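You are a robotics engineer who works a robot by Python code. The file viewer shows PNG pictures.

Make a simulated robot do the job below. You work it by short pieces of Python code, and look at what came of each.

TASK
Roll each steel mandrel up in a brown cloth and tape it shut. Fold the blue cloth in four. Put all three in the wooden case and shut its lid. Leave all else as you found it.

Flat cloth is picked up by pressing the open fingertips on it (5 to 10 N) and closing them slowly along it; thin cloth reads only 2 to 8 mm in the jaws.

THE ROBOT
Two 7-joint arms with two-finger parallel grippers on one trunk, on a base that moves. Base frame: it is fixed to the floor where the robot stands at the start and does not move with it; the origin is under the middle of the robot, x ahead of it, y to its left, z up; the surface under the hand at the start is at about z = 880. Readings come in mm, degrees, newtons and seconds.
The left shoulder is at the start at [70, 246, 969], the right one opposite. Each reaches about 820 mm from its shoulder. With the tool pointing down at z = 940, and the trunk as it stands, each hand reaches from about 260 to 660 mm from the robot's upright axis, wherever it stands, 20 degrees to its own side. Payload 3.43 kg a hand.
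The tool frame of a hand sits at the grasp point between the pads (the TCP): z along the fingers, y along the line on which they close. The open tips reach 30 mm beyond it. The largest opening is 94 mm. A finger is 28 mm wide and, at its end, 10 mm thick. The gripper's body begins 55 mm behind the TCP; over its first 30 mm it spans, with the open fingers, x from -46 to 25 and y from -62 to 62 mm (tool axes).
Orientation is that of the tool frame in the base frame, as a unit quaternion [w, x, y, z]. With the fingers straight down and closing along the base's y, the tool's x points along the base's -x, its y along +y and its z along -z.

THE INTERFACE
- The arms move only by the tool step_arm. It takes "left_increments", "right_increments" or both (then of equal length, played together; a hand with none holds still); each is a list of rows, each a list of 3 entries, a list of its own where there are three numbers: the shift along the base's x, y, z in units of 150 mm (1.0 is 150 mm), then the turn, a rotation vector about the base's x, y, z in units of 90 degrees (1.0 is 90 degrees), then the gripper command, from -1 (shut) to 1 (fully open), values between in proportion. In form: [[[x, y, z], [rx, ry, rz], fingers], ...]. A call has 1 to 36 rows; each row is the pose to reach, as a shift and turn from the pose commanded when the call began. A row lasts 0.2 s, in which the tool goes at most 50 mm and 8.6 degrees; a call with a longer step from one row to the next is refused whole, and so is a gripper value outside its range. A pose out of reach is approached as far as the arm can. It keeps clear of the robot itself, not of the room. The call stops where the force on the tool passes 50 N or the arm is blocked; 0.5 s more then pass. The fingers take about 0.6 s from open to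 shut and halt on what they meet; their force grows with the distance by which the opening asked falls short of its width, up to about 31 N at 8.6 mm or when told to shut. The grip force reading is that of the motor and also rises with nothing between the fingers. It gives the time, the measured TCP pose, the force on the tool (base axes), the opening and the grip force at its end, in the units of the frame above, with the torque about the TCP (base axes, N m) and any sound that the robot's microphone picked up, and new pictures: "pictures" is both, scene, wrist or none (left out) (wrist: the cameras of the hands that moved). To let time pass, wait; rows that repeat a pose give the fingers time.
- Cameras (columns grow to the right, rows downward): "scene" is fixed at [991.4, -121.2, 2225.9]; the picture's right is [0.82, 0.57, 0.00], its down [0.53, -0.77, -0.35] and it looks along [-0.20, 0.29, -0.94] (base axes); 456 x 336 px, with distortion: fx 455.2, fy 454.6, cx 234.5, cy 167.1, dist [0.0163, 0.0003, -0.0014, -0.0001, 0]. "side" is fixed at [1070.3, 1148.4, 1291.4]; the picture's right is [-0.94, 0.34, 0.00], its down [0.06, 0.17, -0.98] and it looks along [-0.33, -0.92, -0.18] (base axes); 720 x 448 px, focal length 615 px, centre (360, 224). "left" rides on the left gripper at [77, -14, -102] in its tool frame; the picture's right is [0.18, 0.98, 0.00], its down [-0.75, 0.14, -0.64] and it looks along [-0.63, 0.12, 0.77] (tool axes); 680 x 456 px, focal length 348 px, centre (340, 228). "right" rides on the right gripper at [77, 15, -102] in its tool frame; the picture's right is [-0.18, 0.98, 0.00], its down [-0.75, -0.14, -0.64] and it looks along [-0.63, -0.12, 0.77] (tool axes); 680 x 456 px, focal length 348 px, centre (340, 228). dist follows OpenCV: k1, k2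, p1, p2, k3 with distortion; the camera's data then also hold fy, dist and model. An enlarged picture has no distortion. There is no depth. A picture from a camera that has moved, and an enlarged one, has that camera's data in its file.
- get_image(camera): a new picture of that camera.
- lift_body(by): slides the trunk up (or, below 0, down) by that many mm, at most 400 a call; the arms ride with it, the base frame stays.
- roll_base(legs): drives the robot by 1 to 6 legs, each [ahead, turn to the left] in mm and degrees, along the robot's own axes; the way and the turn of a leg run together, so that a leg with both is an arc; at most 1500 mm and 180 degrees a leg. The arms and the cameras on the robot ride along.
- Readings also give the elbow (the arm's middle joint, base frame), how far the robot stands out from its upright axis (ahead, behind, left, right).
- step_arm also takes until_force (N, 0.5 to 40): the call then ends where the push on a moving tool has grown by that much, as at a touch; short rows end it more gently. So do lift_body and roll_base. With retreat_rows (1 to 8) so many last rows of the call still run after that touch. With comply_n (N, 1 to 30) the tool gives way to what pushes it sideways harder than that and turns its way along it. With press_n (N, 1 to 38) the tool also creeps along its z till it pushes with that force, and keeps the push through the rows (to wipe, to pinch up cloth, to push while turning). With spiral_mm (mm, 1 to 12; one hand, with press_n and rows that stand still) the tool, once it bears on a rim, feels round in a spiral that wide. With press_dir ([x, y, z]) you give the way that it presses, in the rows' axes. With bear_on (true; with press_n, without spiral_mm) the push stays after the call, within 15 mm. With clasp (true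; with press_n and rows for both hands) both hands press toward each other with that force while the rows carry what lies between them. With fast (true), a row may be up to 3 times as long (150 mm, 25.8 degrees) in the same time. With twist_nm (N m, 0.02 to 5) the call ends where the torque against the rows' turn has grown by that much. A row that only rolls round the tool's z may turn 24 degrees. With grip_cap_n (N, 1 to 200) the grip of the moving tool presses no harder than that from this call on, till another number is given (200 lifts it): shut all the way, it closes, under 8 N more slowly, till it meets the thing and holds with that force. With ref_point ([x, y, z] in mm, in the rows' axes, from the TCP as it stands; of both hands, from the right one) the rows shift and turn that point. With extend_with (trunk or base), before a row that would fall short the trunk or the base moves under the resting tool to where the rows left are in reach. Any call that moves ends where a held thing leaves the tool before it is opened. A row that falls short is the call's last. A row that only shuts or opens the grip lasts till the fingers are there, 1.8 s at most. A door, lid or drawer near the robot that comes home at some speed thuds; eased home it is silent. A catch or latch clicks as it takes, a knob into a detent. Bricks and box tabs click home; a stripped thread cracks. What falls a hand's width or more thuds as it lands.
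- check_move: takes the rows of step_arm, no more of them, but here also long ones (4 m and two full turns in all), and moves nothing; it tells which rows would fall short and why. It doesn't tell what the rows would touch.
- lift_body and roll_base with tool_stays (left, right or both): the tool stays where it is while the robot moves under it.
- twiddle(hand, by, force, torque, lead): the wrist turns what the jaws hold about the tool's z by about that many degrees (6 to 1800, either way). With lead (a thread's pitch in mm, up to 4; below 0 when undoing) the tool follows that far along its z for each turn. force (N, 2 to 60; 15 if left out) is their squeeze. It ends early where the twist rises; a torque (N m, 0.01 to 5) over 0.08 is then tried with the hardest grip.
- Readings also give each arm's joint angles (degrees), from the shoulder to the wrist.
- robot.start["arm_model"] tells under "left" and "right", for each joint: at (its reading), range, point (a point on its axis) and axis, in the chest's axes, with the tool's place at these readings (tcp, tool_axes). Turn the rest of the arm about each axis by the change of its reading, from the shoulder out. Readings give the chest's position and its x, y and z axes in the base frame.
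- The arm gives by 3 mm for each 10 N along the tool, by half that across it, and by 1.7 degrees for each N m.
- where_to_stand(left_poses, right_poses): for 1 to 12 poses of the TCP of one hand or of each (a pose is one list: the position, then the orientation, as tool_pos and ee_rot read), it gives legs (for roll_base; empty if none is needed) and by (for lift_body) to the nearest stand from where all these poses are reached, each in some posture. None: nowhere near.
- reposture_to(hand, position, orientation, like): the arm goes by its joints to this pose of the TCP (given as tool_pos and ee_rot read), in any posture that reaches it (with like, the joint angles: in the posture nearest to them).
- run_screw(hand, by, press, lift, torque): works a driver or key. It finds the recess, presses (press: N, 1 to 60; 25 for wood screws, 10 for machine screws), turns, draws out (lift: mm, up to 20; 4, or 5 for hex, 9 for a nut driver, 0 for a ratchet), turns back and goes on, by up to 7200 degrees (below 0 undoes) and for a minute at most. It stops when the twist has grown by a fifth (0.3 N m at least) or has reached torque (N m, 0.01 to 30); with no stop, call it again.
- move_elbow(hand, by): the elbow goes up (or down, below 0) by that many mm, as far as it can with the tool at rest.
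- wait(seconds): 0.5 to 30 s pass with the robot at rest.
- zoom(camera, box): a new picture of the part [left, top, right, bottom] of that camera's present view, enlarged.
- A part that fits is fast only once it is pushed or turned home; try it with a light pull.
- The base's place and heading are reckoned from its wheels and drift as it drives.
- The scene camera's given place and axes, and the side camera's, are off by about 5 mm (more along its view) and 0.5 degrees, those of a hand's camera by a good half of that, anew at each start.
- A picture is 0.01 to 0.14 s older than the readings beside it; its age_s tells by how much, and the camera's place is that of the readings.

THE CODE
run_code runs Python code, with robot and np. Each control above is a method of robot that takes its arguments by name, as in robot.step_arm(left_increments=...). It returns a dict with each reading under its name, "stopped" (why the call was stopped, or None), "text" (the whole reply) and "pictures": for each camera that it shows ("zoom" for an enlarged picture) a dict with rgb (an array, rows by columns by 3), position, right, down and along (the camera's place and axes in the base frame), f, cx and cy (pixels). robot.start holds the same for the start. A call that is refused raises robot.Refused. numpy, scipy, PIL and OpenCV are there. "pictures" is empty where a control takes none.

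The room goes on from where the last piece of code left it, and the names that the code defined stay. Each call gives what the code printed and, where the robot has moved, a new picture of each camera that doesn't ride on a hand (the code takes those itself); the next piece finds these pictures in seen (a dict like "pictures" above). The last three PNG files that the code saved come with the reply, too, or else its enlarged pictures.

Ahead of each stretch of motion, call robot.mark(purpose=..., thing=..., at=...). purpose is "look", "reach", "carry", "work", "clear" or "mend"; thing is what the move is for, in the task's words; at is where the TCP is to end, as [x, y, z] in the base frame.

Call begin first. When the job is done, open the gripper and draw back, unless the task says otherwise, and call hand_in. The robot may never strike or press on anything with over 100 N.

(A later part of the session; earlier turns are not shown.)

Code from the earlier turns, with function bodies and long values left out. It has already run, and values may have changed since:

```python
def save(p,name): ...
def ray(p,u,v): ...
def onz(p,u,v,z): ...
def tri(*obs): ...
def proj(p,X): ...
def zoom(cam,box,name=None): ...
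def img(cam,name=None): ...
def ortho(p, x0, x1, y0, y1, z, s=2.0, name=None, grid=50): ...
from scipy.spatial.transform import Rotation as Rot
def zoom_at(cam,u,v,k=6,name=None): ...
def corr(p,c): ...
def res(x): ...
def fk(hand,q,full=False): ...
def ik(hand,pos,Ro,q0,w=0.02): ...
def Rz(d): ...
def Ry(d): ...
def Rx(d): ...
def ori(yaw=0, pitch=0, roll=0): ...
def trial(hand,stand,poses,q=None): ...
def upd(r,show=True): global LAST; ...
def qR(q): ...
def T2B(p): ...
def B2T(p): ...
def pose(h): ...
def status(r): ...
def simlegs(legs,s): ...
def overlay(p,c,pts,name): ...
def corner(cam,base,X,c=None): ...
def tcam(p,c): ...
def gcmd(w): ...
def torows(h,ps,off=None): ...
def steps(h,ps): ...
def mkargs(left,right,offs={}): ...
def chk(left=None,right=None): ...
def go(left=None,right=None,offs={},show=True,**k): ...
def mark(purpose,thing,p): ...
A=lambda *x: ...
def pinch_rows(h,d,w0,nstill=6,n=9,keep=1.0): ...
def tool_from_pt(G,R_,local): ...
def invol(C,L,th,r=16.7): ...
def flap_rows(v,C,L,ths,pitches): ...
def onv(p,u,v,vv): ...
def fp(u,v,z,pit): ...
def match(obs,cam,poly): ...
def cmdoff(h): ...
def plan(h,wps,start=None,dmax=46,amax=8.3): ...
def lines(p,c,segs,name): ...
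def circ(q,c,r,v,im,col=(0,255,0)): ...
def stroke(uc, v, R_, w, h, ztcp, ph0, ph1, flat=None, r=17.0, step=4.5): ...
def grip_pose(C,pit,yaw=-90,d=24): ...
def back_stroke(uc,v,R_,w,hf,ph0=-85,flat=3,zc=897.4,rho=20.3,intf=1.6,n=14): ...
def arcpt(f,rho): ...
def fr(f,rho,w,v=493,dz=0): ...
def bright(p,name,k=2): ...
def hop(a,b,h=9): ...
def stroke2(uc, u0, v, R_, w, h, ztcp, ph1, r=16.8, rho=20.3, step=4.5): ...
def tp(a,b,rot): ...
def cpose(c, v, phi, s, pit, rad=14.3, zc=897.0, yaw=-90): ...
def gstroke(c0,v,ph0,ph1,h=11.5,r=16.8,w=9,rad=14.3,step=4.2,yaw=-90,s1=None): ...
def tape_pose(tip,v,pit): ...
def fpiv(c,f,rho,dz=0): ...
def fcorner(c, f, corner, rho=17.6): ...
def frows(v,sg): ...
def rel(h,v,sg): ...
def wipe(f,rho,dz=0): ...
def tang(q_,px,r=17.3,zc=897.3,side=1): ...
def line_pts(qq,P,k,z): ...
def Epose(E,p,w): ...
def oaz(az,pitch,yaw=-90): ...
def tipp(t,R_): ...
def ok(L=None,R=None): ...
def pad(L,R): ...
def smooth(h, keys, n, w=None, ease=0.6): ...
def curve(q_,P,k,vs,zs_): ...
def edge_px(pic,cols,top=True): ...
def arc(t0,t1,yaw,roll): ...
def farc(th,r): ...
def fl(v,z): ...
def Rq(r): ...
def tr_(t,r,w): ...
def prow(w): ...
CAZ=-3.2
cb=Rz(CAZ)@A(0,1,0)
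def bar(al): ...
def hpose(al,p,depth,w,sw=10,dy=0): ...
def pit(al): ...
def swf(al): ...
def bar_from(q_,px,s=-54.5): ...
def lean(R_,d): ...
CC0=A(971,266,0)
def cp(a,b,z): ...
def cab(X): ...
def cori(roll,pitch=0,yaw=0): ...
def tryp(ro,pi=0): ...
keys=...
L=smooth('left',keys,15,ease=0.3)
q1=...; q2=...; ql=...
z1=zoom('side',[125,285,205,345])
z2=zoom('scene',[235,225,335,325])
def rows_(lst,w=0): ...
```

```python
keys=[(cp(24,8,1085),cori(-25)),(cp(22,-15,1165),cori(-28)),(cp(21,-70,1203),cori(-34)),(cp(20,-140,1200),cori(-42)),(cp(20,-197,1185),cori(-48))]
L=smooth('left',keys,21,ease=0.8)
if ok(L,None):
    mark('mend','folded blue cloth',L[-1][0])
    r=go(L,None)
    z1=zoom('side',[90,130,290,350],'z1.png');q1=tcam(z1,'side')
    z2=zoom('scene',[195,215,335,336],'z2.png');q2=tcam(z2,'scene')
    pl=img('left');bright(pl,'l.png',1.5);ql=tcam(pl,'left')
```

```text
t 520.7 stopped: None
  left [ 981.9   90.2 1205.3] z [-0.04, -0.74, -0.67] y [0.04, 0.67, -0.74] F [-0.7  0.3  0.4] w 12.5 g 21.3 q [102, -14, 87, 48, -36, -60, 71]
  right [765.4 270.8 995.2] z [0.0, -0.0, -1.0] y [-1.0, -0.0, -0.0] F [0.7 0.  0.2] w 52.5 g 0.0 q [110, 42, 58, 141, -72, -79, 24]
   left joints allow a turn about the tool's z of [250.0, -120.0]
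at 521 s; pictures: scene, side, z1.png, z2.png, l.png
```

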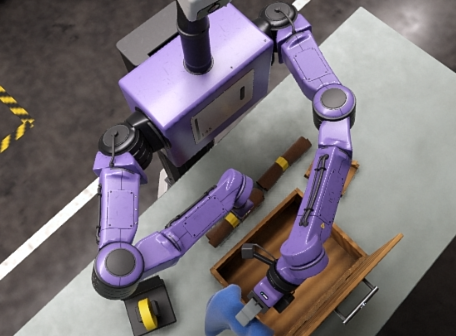

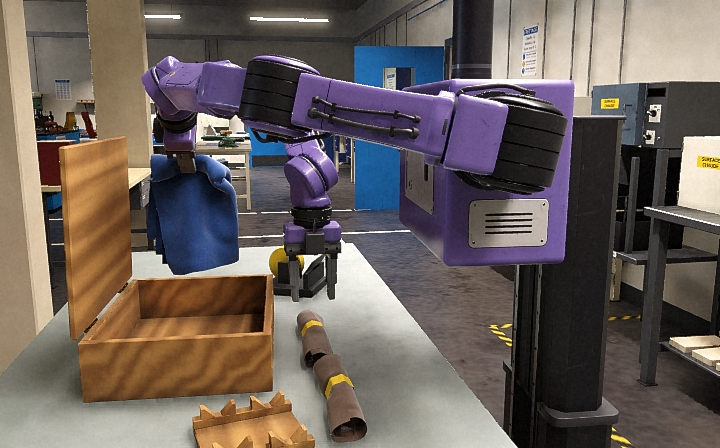

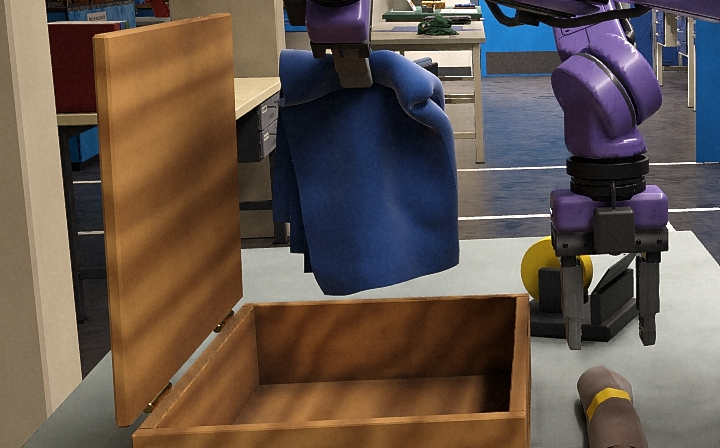

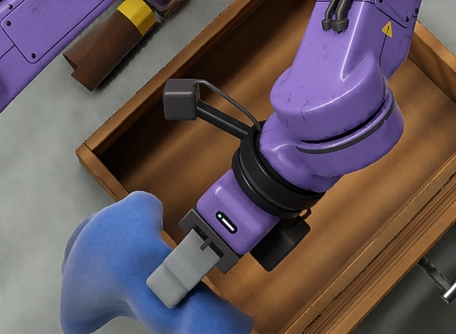

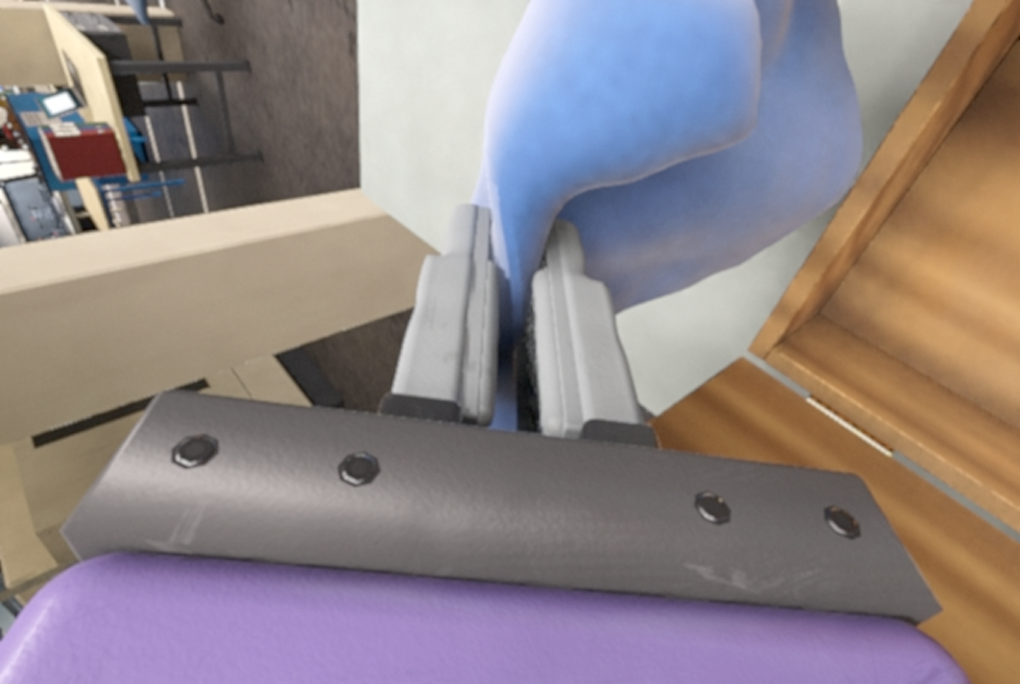

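```python
for x,y in[(862,160),(850,100),(838,20),(835,210)]:
    print(x,y,[cab(onz(ql,x/1.5,y/1.5,z)) for z in(970,985,1000)])
print('rim outer',[cab(onz(ql,x/1.5,y/1.5,969)) for x,y in[(750,350),(975,0)]])
print(tri((ql,858/1.5,175/1.5),(q1,325,295)),cab(tri((ql,858/1.5,175/1.5),(q1,325,295))[0]))
keys=[(cp(20,-213,1172),cori(-51)),(cp(20,-208,1140),cori(-51)),(cp(21,-180,1108),cori(-50)),(cp(22,-135,1078),cori(-48)),(cp(24,-80,1045),cori(-44)),(cp(26,-20,1015),cori(-37))]
L=smooth('left',keys,22,ease=0.4);print(ok(L,None))
```

```text
862 160 [array([   8.3, -172.2,  970. ]), array([   5.2, -169.1,  985. ]), array([   2.2, -166.1, 1000. ])]
850 100 [array([ -13.9, -191.7,  970. ]), array([ -15.9, -187.7,  985. ]), array([ -17.9, -183.7, 1000. ])]
838 20 [array([ -42.7, -215.1,  970. ]), array([ -43.3, -210. ,  985. ]), array([ -43.9, -204.9, 1000. ])]
835 210 [array([  34.6, -170.4,  970. ]), array([  30.3, -167.4,  985. ]), array([  26. , -164.4, 1000. ])]
rim outer [array([ 133.3, -168.9,  969. ]), array([ -60.9, -168. ,  969. ])]
(array([999.1,  96.7, 973. ]), [22.7, 22.7]) [  37.5 -167.5  973. ]
True
at 522 s; pictures: scene, side
```

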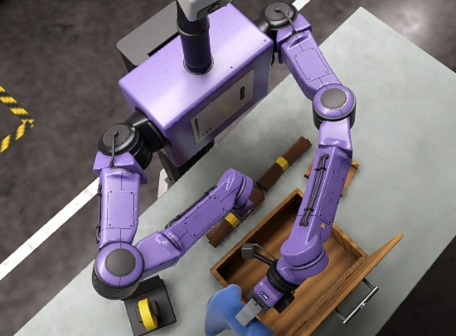

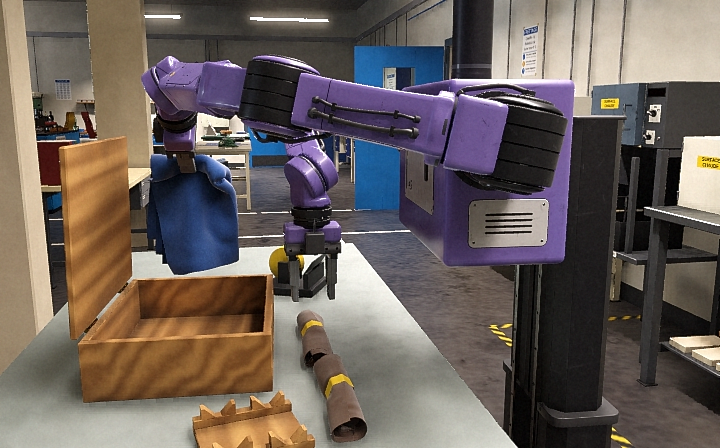

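```python
keys=[(cp(20,-215,1176),cori(-52)),(cp(20,-212,1142),cori(-52)),(cp(21,-182,1108),cori(-50)),(cp(22,-135,1076),cori(-48)),(cp(24,-80,1043),cori(-44)),(cp(26,-25,1013),cori(-38))]
L=smooth('left',keys,22,ease=0.4)
if ok(L,None):
    mark('mend','folded blue cloth',L[-1][0])
    r=go(L,None)
    z1=zoom('side',[90,220,290,380],'z1.png');q1=tcam(z1,'side')
    z2=zoom('scene',[205,215,335,336]);q2=tcam(z2,'scene');bright(z2,'z2.png',2)
    pl=img('left');bright(pl,'l.png',1.5);ql=tcam(pl,'left')
```

```text
t 527.0 stopped: None
  left [ 996.2  258.  1037.1] z [-0.04, -0.62, -0.79] y [0.04, 0.79, -0.62] F [-0.8 -0.2  0. ] w 12.5 g 20.5 q [96, 14, 72, 81, -47, -48, 67]
  right [765.4 271.2 995.3] z [0.0, -0.0, -1.0] y [-1.0, -0.0, -0.0] F [ 0.8 -0.4  0.2] w 52.5 g 0.0 q [111, 42, 58, 142, -72, -79, 24]
   left joints allow a turn about the tool's z of [250.0, -170.0]
at 528 s; pictures: scene, side, z1.png, z2.png, l.png
```

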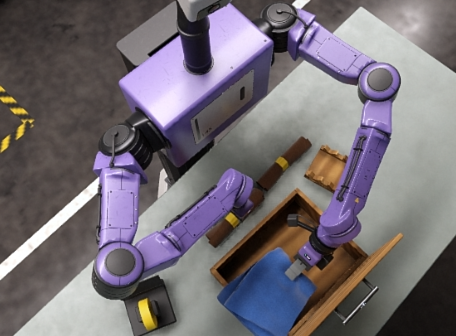

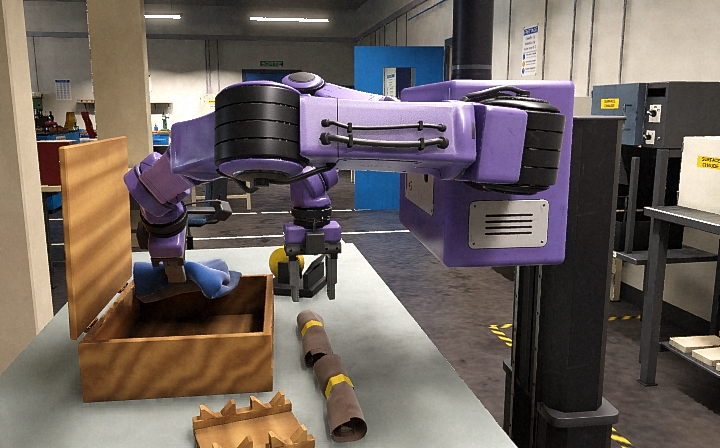

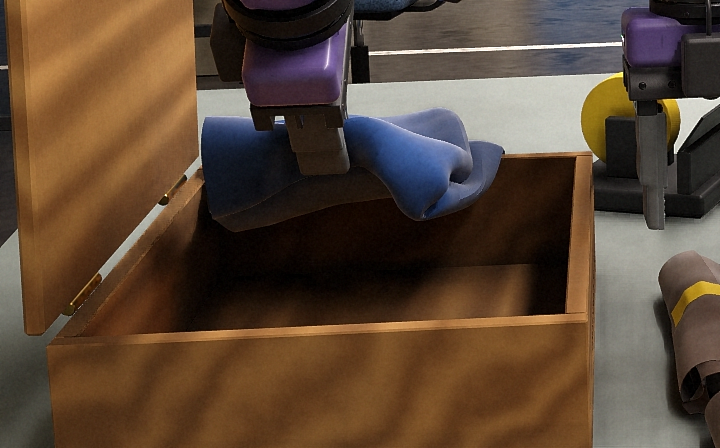

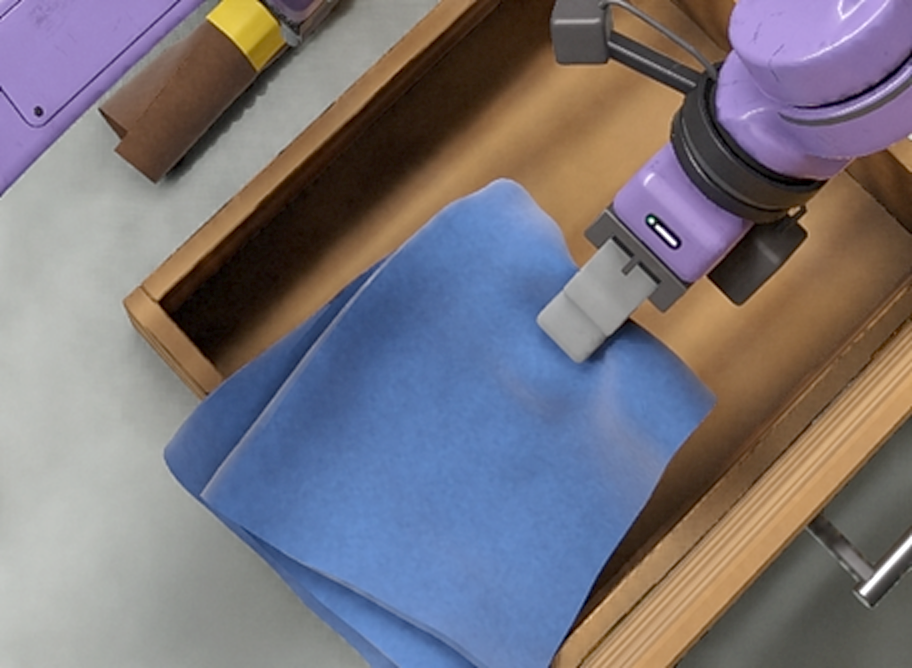

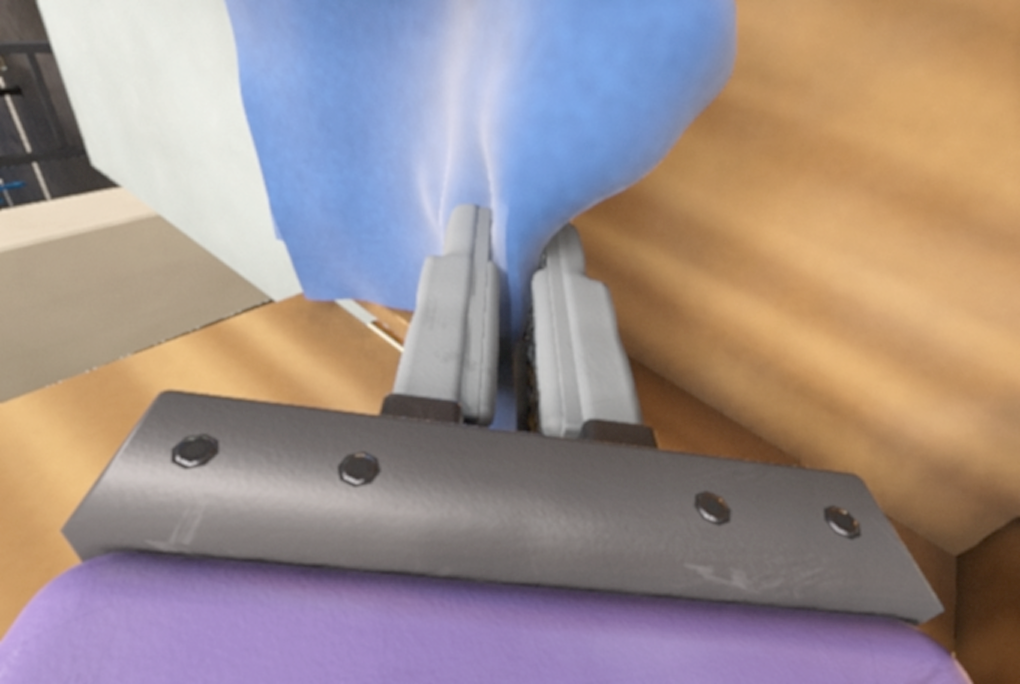

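```python
for x,y in[(305,298),(277,238),(410,308),(226,0)]:
    print(x,y,[cab(onz(ql,x/1.5,y/1.5,z)) for z in(965,975,990)])
print([cab(onz(q2,x/2,y/2,975)) for x,y in[(165,455),(203,497),(553,660),(600,570),(665,470)]],cab(onz(q2,715/2,402/2,1020)),cab(onz(q2,505/2,180/2,1000)))
print('rim corner',cab(onz(q2,125/2,302/2,969)))
```

```text
305 298 [array([ 166.6, -200. ,  965. ]), array([ 153.2, -184.7,  975. ]), array([ 133. , -161.9,  990. ])]
277 238 [array([ 134.9, -225.3,  965. ]), array([ 123.4, -208.5,  975. ]), array([ 106.2, -183.3,  990. ])]
410 308 [array([ 118.3, -107.5,  965. ]), array([107.8, -98. , 975. ]), array([ 92.1, -83.8, 990. ])]
226 0 [array([  11.9, -248.8,  965. ]), array([   8.1, -230.5,  975. ]), array([   2.3, -203.2,  990. ])]
[array([ -64.7, -204.2,  975. ]), array([ -38.1, -203.9,  975. ]), array([ 126.8, -134.1,  975. ]), array([113.9, -89.6, 975. ]), array([103.3, -34.5, 975. ])] [  95.8   -2.5 1020. ] [ -45.    3. 1000.]
rim corner [-132.2 -169.7  969. ]
at 528 s; pictures: none, as the robot has not moved
```

```python
def cori2(roll,yaw): return Rz(CAZ+yaw)@ori(0,0,roll)
keys=[(cp(19,0,1000),cori2(-35,-3)),(cp(15,35,978),cori2(-29,-4)),(cp(14,68,945),cori2(-21,-4)),(cp(14,88,921),cori2(-14,-4)),(cp(14,95,912),cori2(-12,-4))]
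L=smooth('left',keys,17,ease=0.6)
# lowest rail corner against the left wall
for x in L[8::2]:
    P=x[0]-55*x[1][:,2]+49*x[1][:,1];print(cab(P))
if ok(L,None):
    mark('carry','folded blue cloth',L[-1][0])
    r=go(L,None)
    z1=zoom('side',[90,220,290,380],'z1.png');q1=tcam(z1,'side')
    z2=zoom('scene',[205,195,355,336]);q2=tcam(z2,'scene');bright(z2,'z2.png',2)
    pl=img('left');bright(pl,'l.png',1.5);ql=tcam(pl,'left')
```

```text
[  20.1  128.7 1021.7]
[  19.4  143.2 1007.6]
[ 18.9 152.  997.2]
[ 18.7 157.1 990. ]
[ 18.6 160.4 985. ]
t 531.6 stopped: None
  left [991.1 365.9 941.6] z [-0.02, -0.21, -0.98] y [0.12, 0.97, -0.21] F [-0.1 -0.1  0.8] w 12.2 g 18.8 q [99, 14, 57, 84, -53, -60, 73]
  right [765.3 271.  995.3] z [0.0, -0.0, -1.0] y [-1.0, -0.0, -0.0] F [ 0.8 -0.3 -0.1] w 52.5 g 0.1 q [110, 42, 58, 141, -72, -79, 24]
   left joints allow a turn about the tool's z of [260.0, -150.0]
at 532 s; pictures: scene, side, z1.png, z2.png, l.png
```

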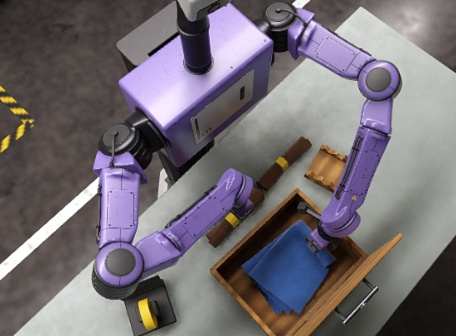

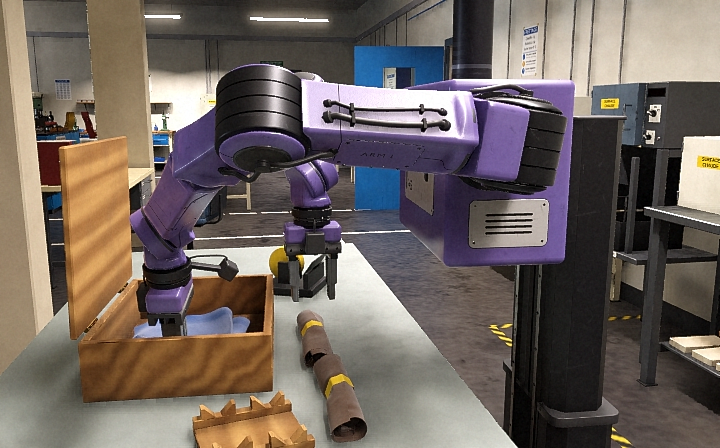

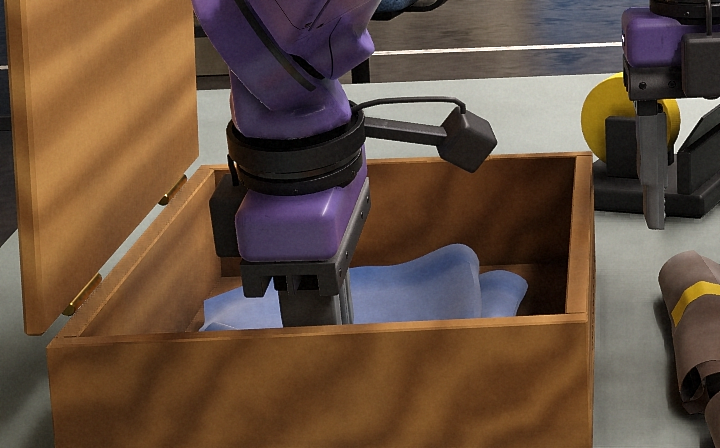

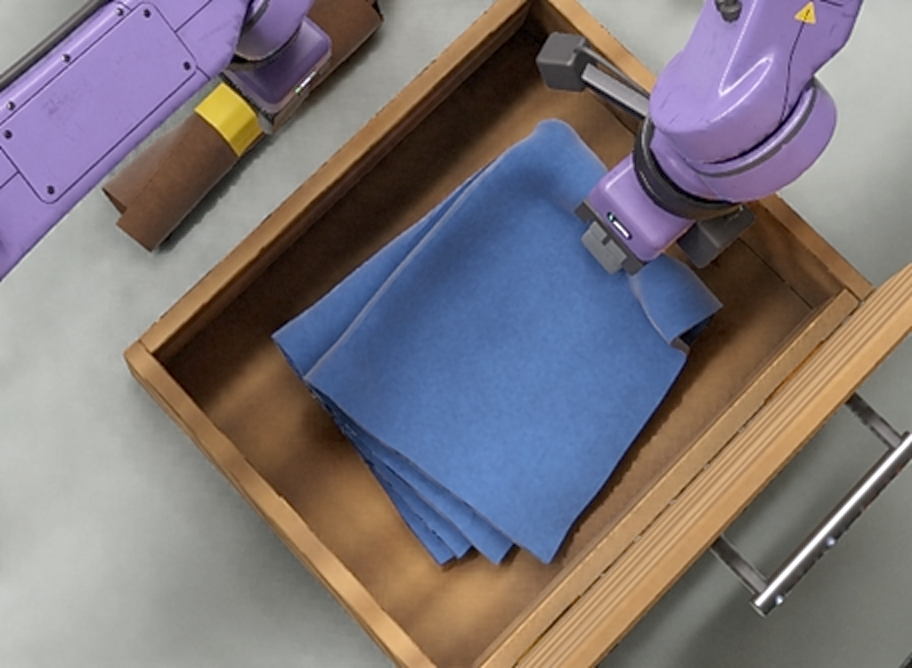

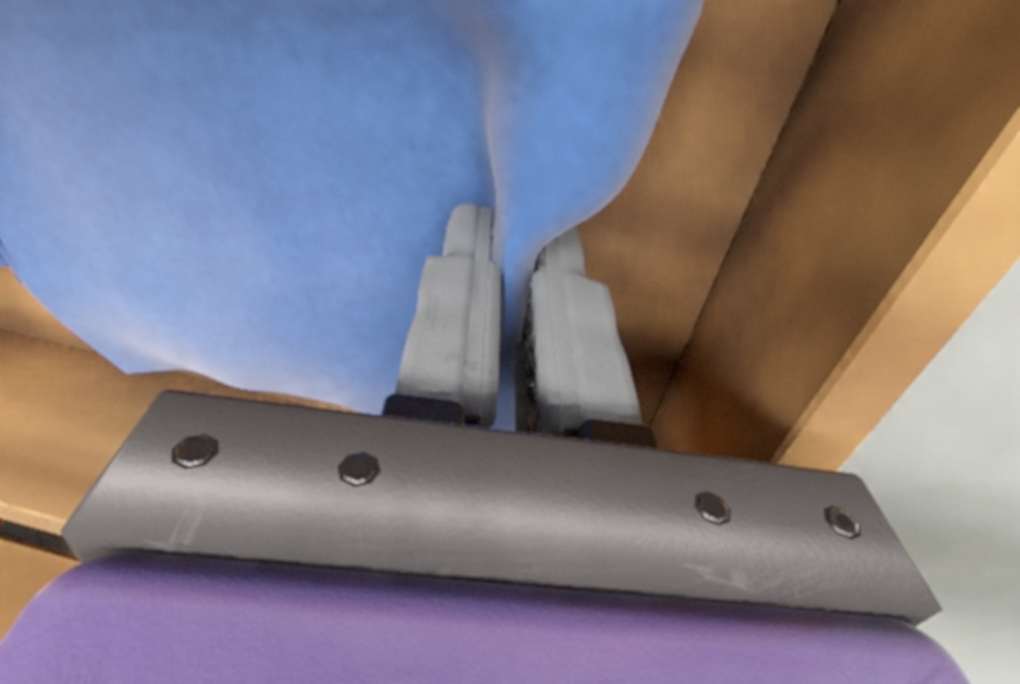

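```python
z2=zoom('scene',[235,212,340,322]);q2=tcam(z2,'scene')
def corth(q,z,name,s=3,k=0.7):
    q_=dict(q);Rc=Rz(CAZ)
    q_['position']=Rc.T@(q['position']-CC0)
    for k_ in('right','down','along'): q_[k_]=Rc.T@q[k_]
    q_['rgb']=np.clip(q['rgb'].astype(float)**k*(255**(1-k)),0,255).astype('u1')
    return ortho(q_,-140,140,-175,175,z,s,name,grid=25)
_=corth(q2,900,'o.png');bright(z2,'z2.png',2)
```

```text
at 532 s; pictures: o.png, z2.png
```

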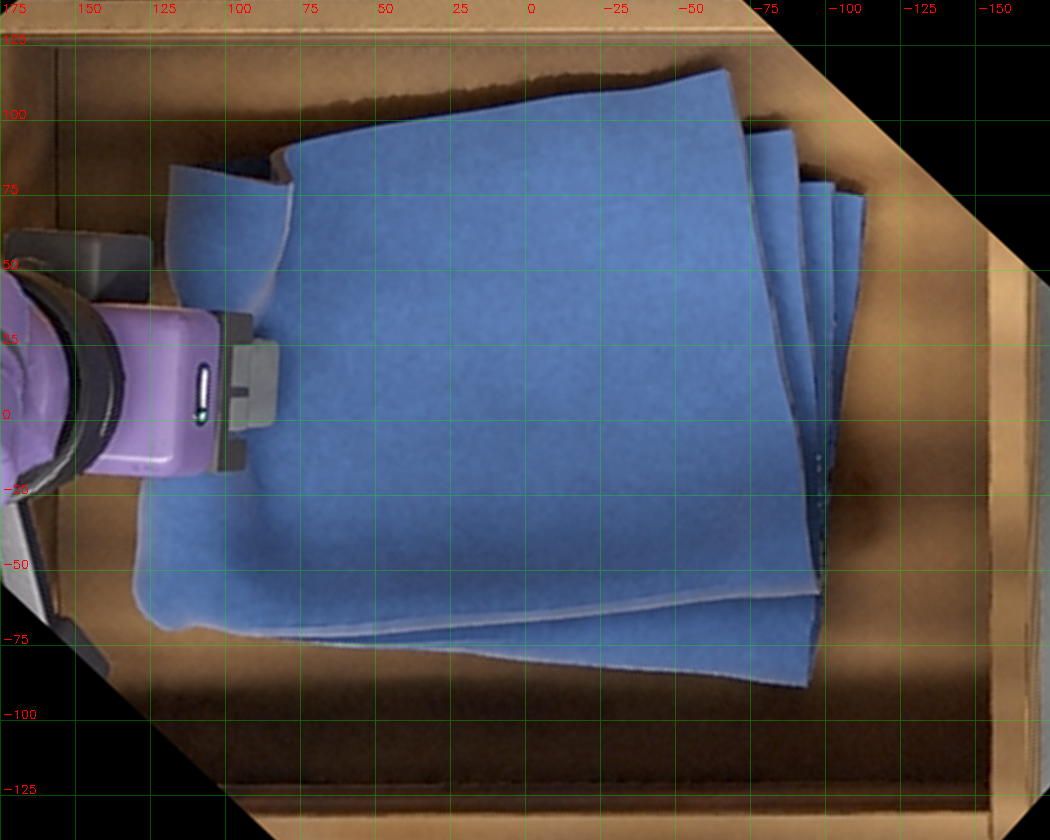

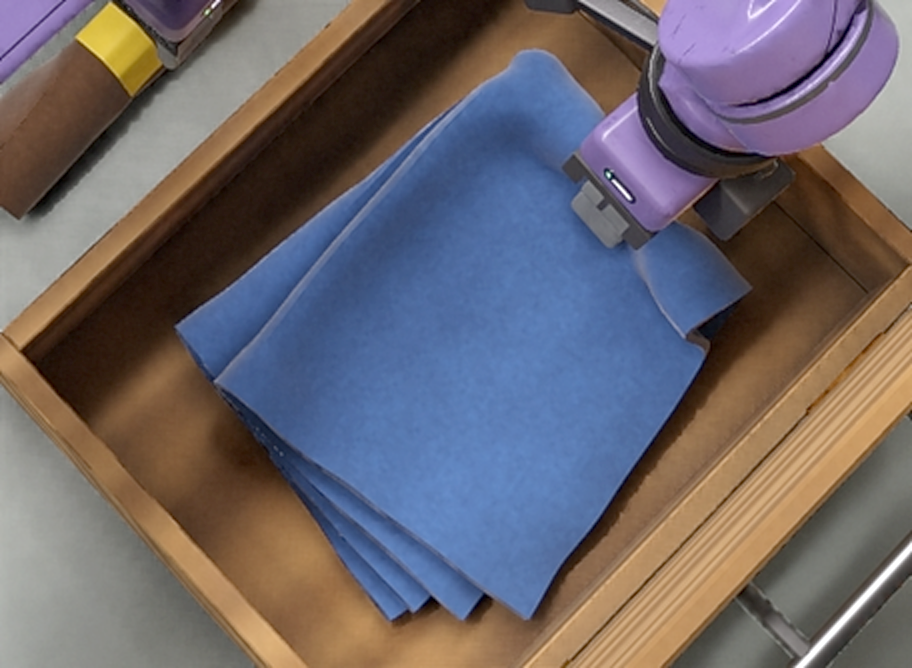

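```python
p,R_=pose('left')
R2=cori2(-8,-4)
L=plan('left',[(p+R_[:,1]*4,R_,21,1),(p+R_[:,1]*9+A(0,0,1),R_,30,1),(p+R_[:,1]*9+A(0,0,2),R_,30,1),(p+R_[:,1]*9+A(0,0,14)+cb*2,R_,30,2),(tipp(cp(14,110,955),R2),R2,32,2),(tipp(cp(8,116,1020),cori2(-6,-8)),cori2(-6,-8),40,3)])
if ok(L,None):
    mark('clear','folded blue cloth',L[-1][0])
    r=go(L,None)
    z1=zoom('side',[90,220,290,380],'z1.png');q1=tcam(z1,'side')
    z2=zoom('scene',[235,205,345,322]);q2=tcam(z2,'scene');_=corth(q2,900,'o.png')
    pl=img('left');bright(pl,'l.png',1.5);ql=tcam(pl,'left')
```

```text
t 534.3 stopped: None
  left [ 985.8  385.2 1049.1] z [-0.02, -0.11, -0.99] y [0.19, 0.97, -0.11] F [ 0.5  0.3 -0.9] w 41.2 g 0.0 q [112, 17, 61, 91, -42, -75, 76]
  right [765.5 271.2 995.3] z [0.0, -0.0, -1.0] y [-1.0, -0.0, -0.0] F [ 0.6 -0.   0.2] w 52.5 g 0.0 q [110, 42, 58, 141, -72, -79, 24]
   left joints allow a turn about the tool's z of [270.0, -140.0]
at 534 s; pictures: scene, side, z1.png, o.png, l.png
```

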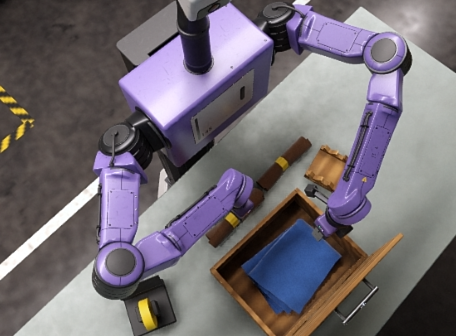

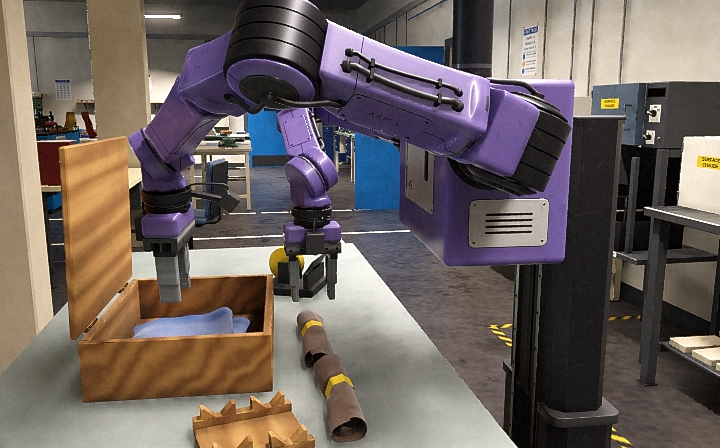

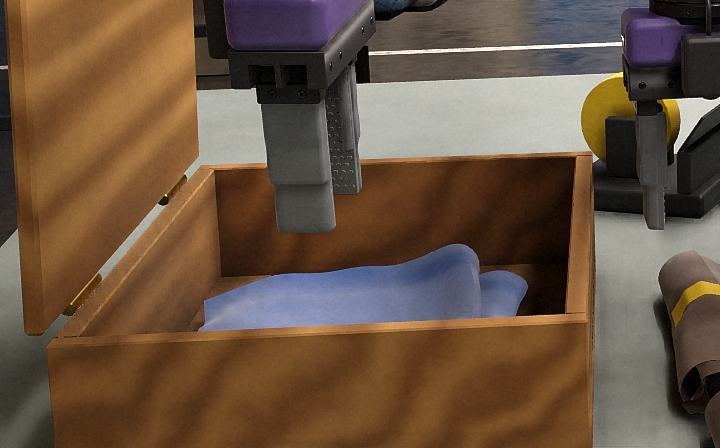

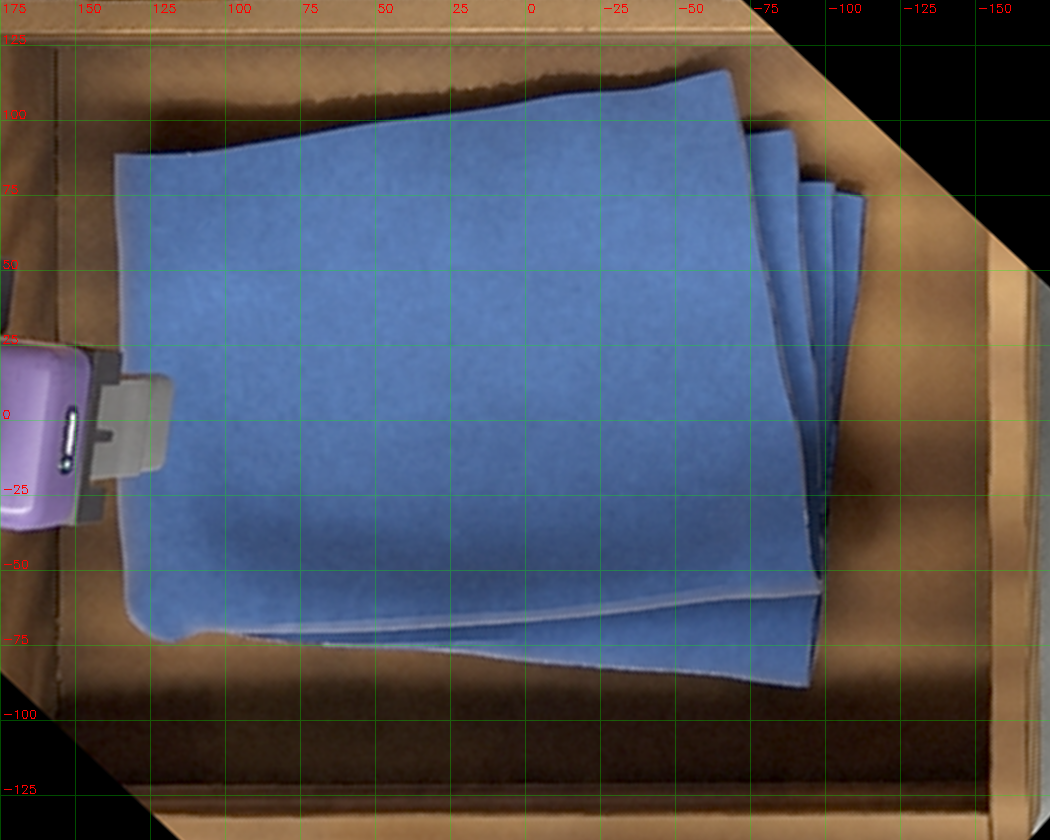

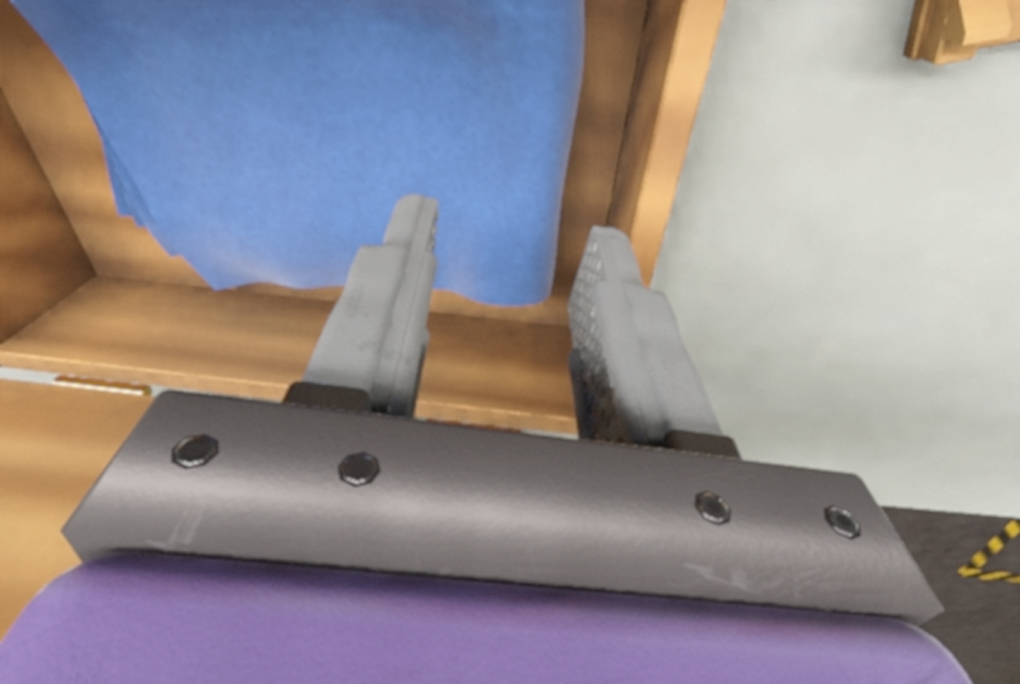

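```python
print(cab(onz(q1,460,245,928)),cab(onz(q1,510,272,912)))
def sori(yaw,roll): return Rz(CAZ+yaw)@ori(-90,0,roll)
for ro in(-8,-12,-16,-20):
    Rs=sori(4,ro);Re=sori(-4,ro)
    keys=[(cp(12,60,1015),sori(60,-8)),(cp(18,-30,985),sori(18,ro)),(cp(20,-66,925),Rs)]
    L=smooth('left',keys,17,w=72,ease=0.5)
    L2=[(tipp(cp(20,-66,906),Rs),Rs,72),(tipp(cp(-6,-80,906),Re),Re,72)]
    r=robot.check_move(**mkargs(L+L2,None,{}));print(ro,r['text'][:300])
print([round(Rot.from_matrix(a[1]@b[1].T).magnitude()*57.3,1) for a,b in zip([pose('left')]+L,L)])
```

```text
[-45.4 -98.4 928. ] [-78.7 -85.2 912. ]
-8 every row is in reach
-12 every row is in reach
-16 every row is in reach
-20 every row is in reach
[2.8, 3.1, 3.8, 4.7, 5.7, 6.8, 8.2, 8.8, 9.0, 8.8, 6.7, 3.2, 2.7, 2.3, 1.8, 1.5, 1.3]
at 534 s; pictures: scene, side
```

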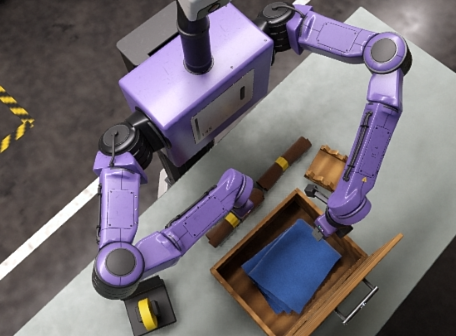

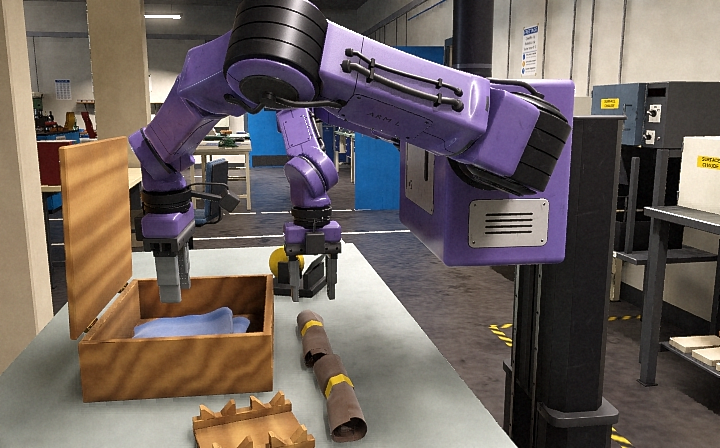

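```python
Rs=sori(4,-8)
keys=[(cp(12,55,1017),ori(-42,0,-7)),(cp(19,-30,990),ori(-80,0,-8)),(cp(22,-62,924),Rs)]
L=smooth('left',keys,17,w=70,ease=0.5)
L=[(x[0],x[1],min(70,44+3*i)) for i,x in enumerate(L)]
print([round(Rot.from_matrix(a[1]@b[1].T).magnitude()*57.3,1) for a,b in zip([pose('left')]+L,L)])
if ok(L,None):
    mark('mend','folded blue cloth',tipp(cp(22,-62,906),Rs))
    r=go(L,None)
    L=plan('left',[(tipp(cp(22,-62,897),Rs),Rs,70,9)])
    r=go(L,None,until_force=3)
    p,R_=pose('left');print(cab(p+30*R_[:,2]))
    z2=zoom('scene',[235,205,345,322]);q2=tcam(z2,'scene');_=corth(q2,900,'o.png')
    pl=img('left');bright(pl,'l.png',1.5);ql=tcam(pl,'left')
```

```text
[3.4, 3.8, 4.6, 5.7, 6.9, 7.8, 7.7, 8.2, 8.4, 8.2, 5.2, 2.0, 1.7, 1.4, 1.2, 1.0, 0.8]
t 538.2 stopped: None
  left [989.9 206.8 953.9] z [0.01, -0.14, -0.99] y [1.0, 0.01, 0.0] F [-0.4  0.5 -0.6] w 71.0 g 0.2 q [85, -16, 73, 47, -56, -80, -1]
  right [765.5 271.1 995.2] z [0.0, -0.0, -1.0] y [-1.0, -0.0, -0.0] F [0.7 0.3 0.1] w 52.5 g 0.0 q [110, 42, 58, 141, -72, -79, 24]
   left joints allow a turn about the tool's z of [170.0, -180.0]
t 540.1 stopped: stopped in row 7 (left hand): the force on the tool changed by as much as was asked; the commanded pose now lies on the row's line, as far along as the tool got
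  left [989.2 206.6 939.4] z [0.01, -0.14, -0.99] y [1.0, 0.02, 0.01] F [-0.1 -0.3  1.9] w 71.0 g 0.0 q [84, -17, 71, 45, -56, -79, -2]
  right [765.4 271.2 995.1] z [0.0, -0.0, -1.0] y [-1.0, -0.0, -0.0] F [0.3 0.4 0.2] w 52.5 g 0.0 q [110, 42, 58, 141, -72, -79, 24]
   left joints allow a turn about the tool's z of [170.0, -180.0]
   stopped in row 7 (left hand) the force on the tool changed by as much as was asked; the commanded pose now lies on the row's line, as far along as the tool got
[ 21.9 -62.4 909.7]
at 540 s; pictures: scene, side, o.png, l.png
```

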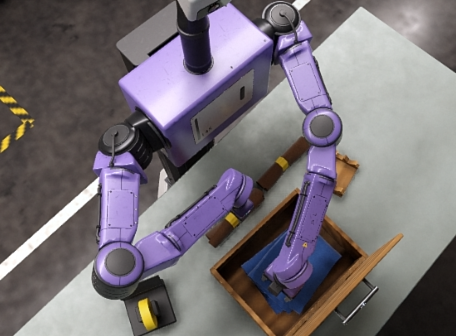

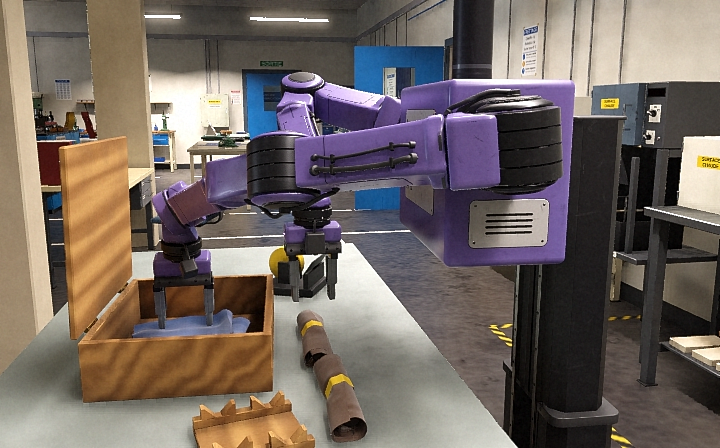

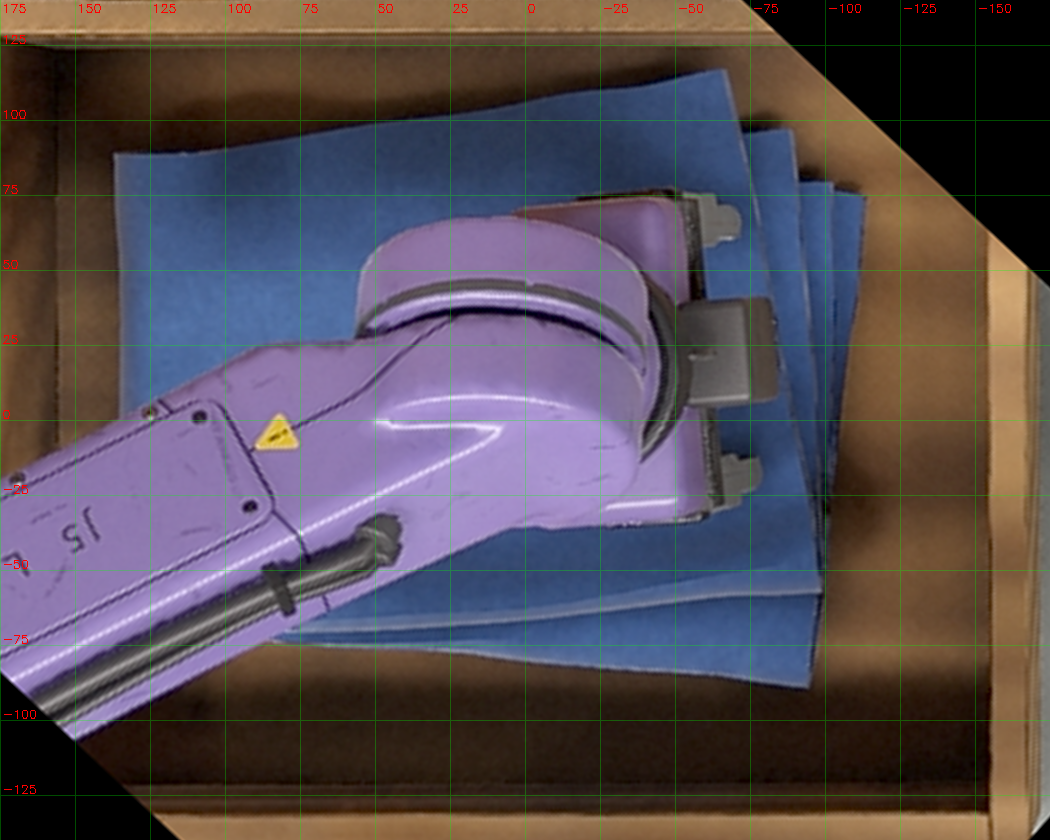

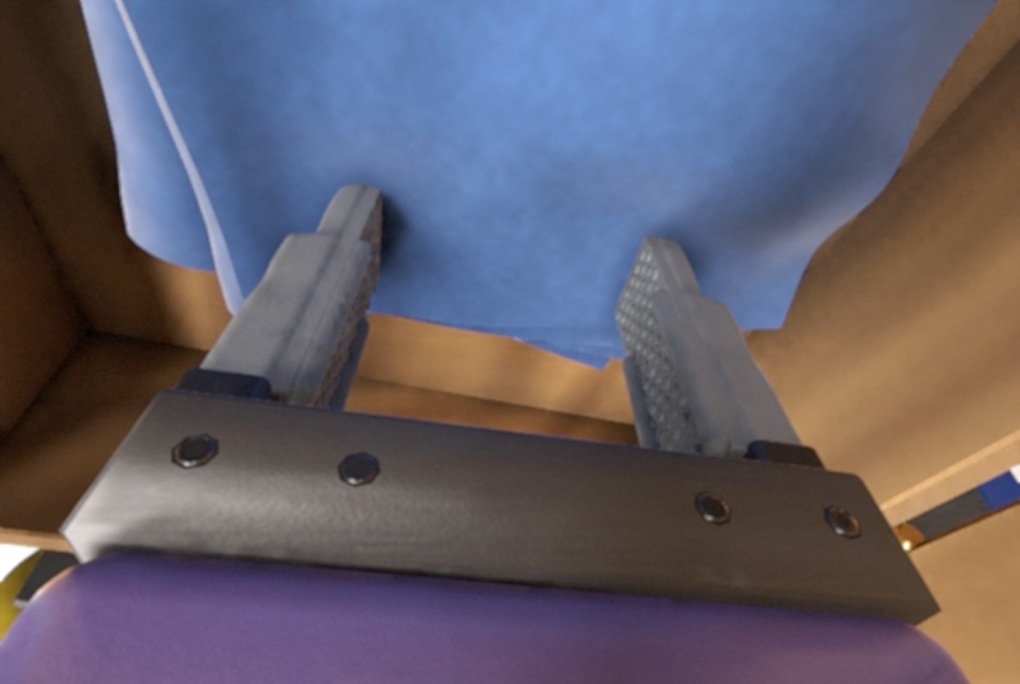

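```python
Rm=sori(0,-8)
L=plan('left',[(tipp(cp(9,-69,909.5),Rm),Rm,70,5)])
if ok(L,None):
    mark('mend','folded blue cloth',tipp(cp(-4,-76,909.5),Rm))
    r=go(L,None)
    p,R_=pose('left');print(cab(p+30*R_[:,2]))
    z2=zoom('scene',[235,205,345,322]);q2=tcam(z2,'scene');_=corth(q2,900,'o.png')
    pl=img('left');bright(pl,'l.png',1.5);ql=tcam(pl,'left')
```

```text
t 542.4 stopped: None
  left [976.5 201.5 939.3] z [-0.01, -0.14, -0.99] y [1.0, -0.06, -0.01] F [0.6 0.7 1.9] w 68.0 g 0.3 q [84, -17, 71, 46, -56, -79, -4]
  right [765.2 271.3 995.3] z [0.0, -0.0, -1.0] y [-1.0, -0.0, -0.0] F [0.3 0.4 0. ] w 52.5 g 0.0 q [110, 42, 58, 141, -72, -79, 24]
   left joints allow a turn about the tool's z of [170.0, -180.0]
[  8.9 -68.3 909.6]
at 542 s; pictures: scene, side, o.png, l.png
```

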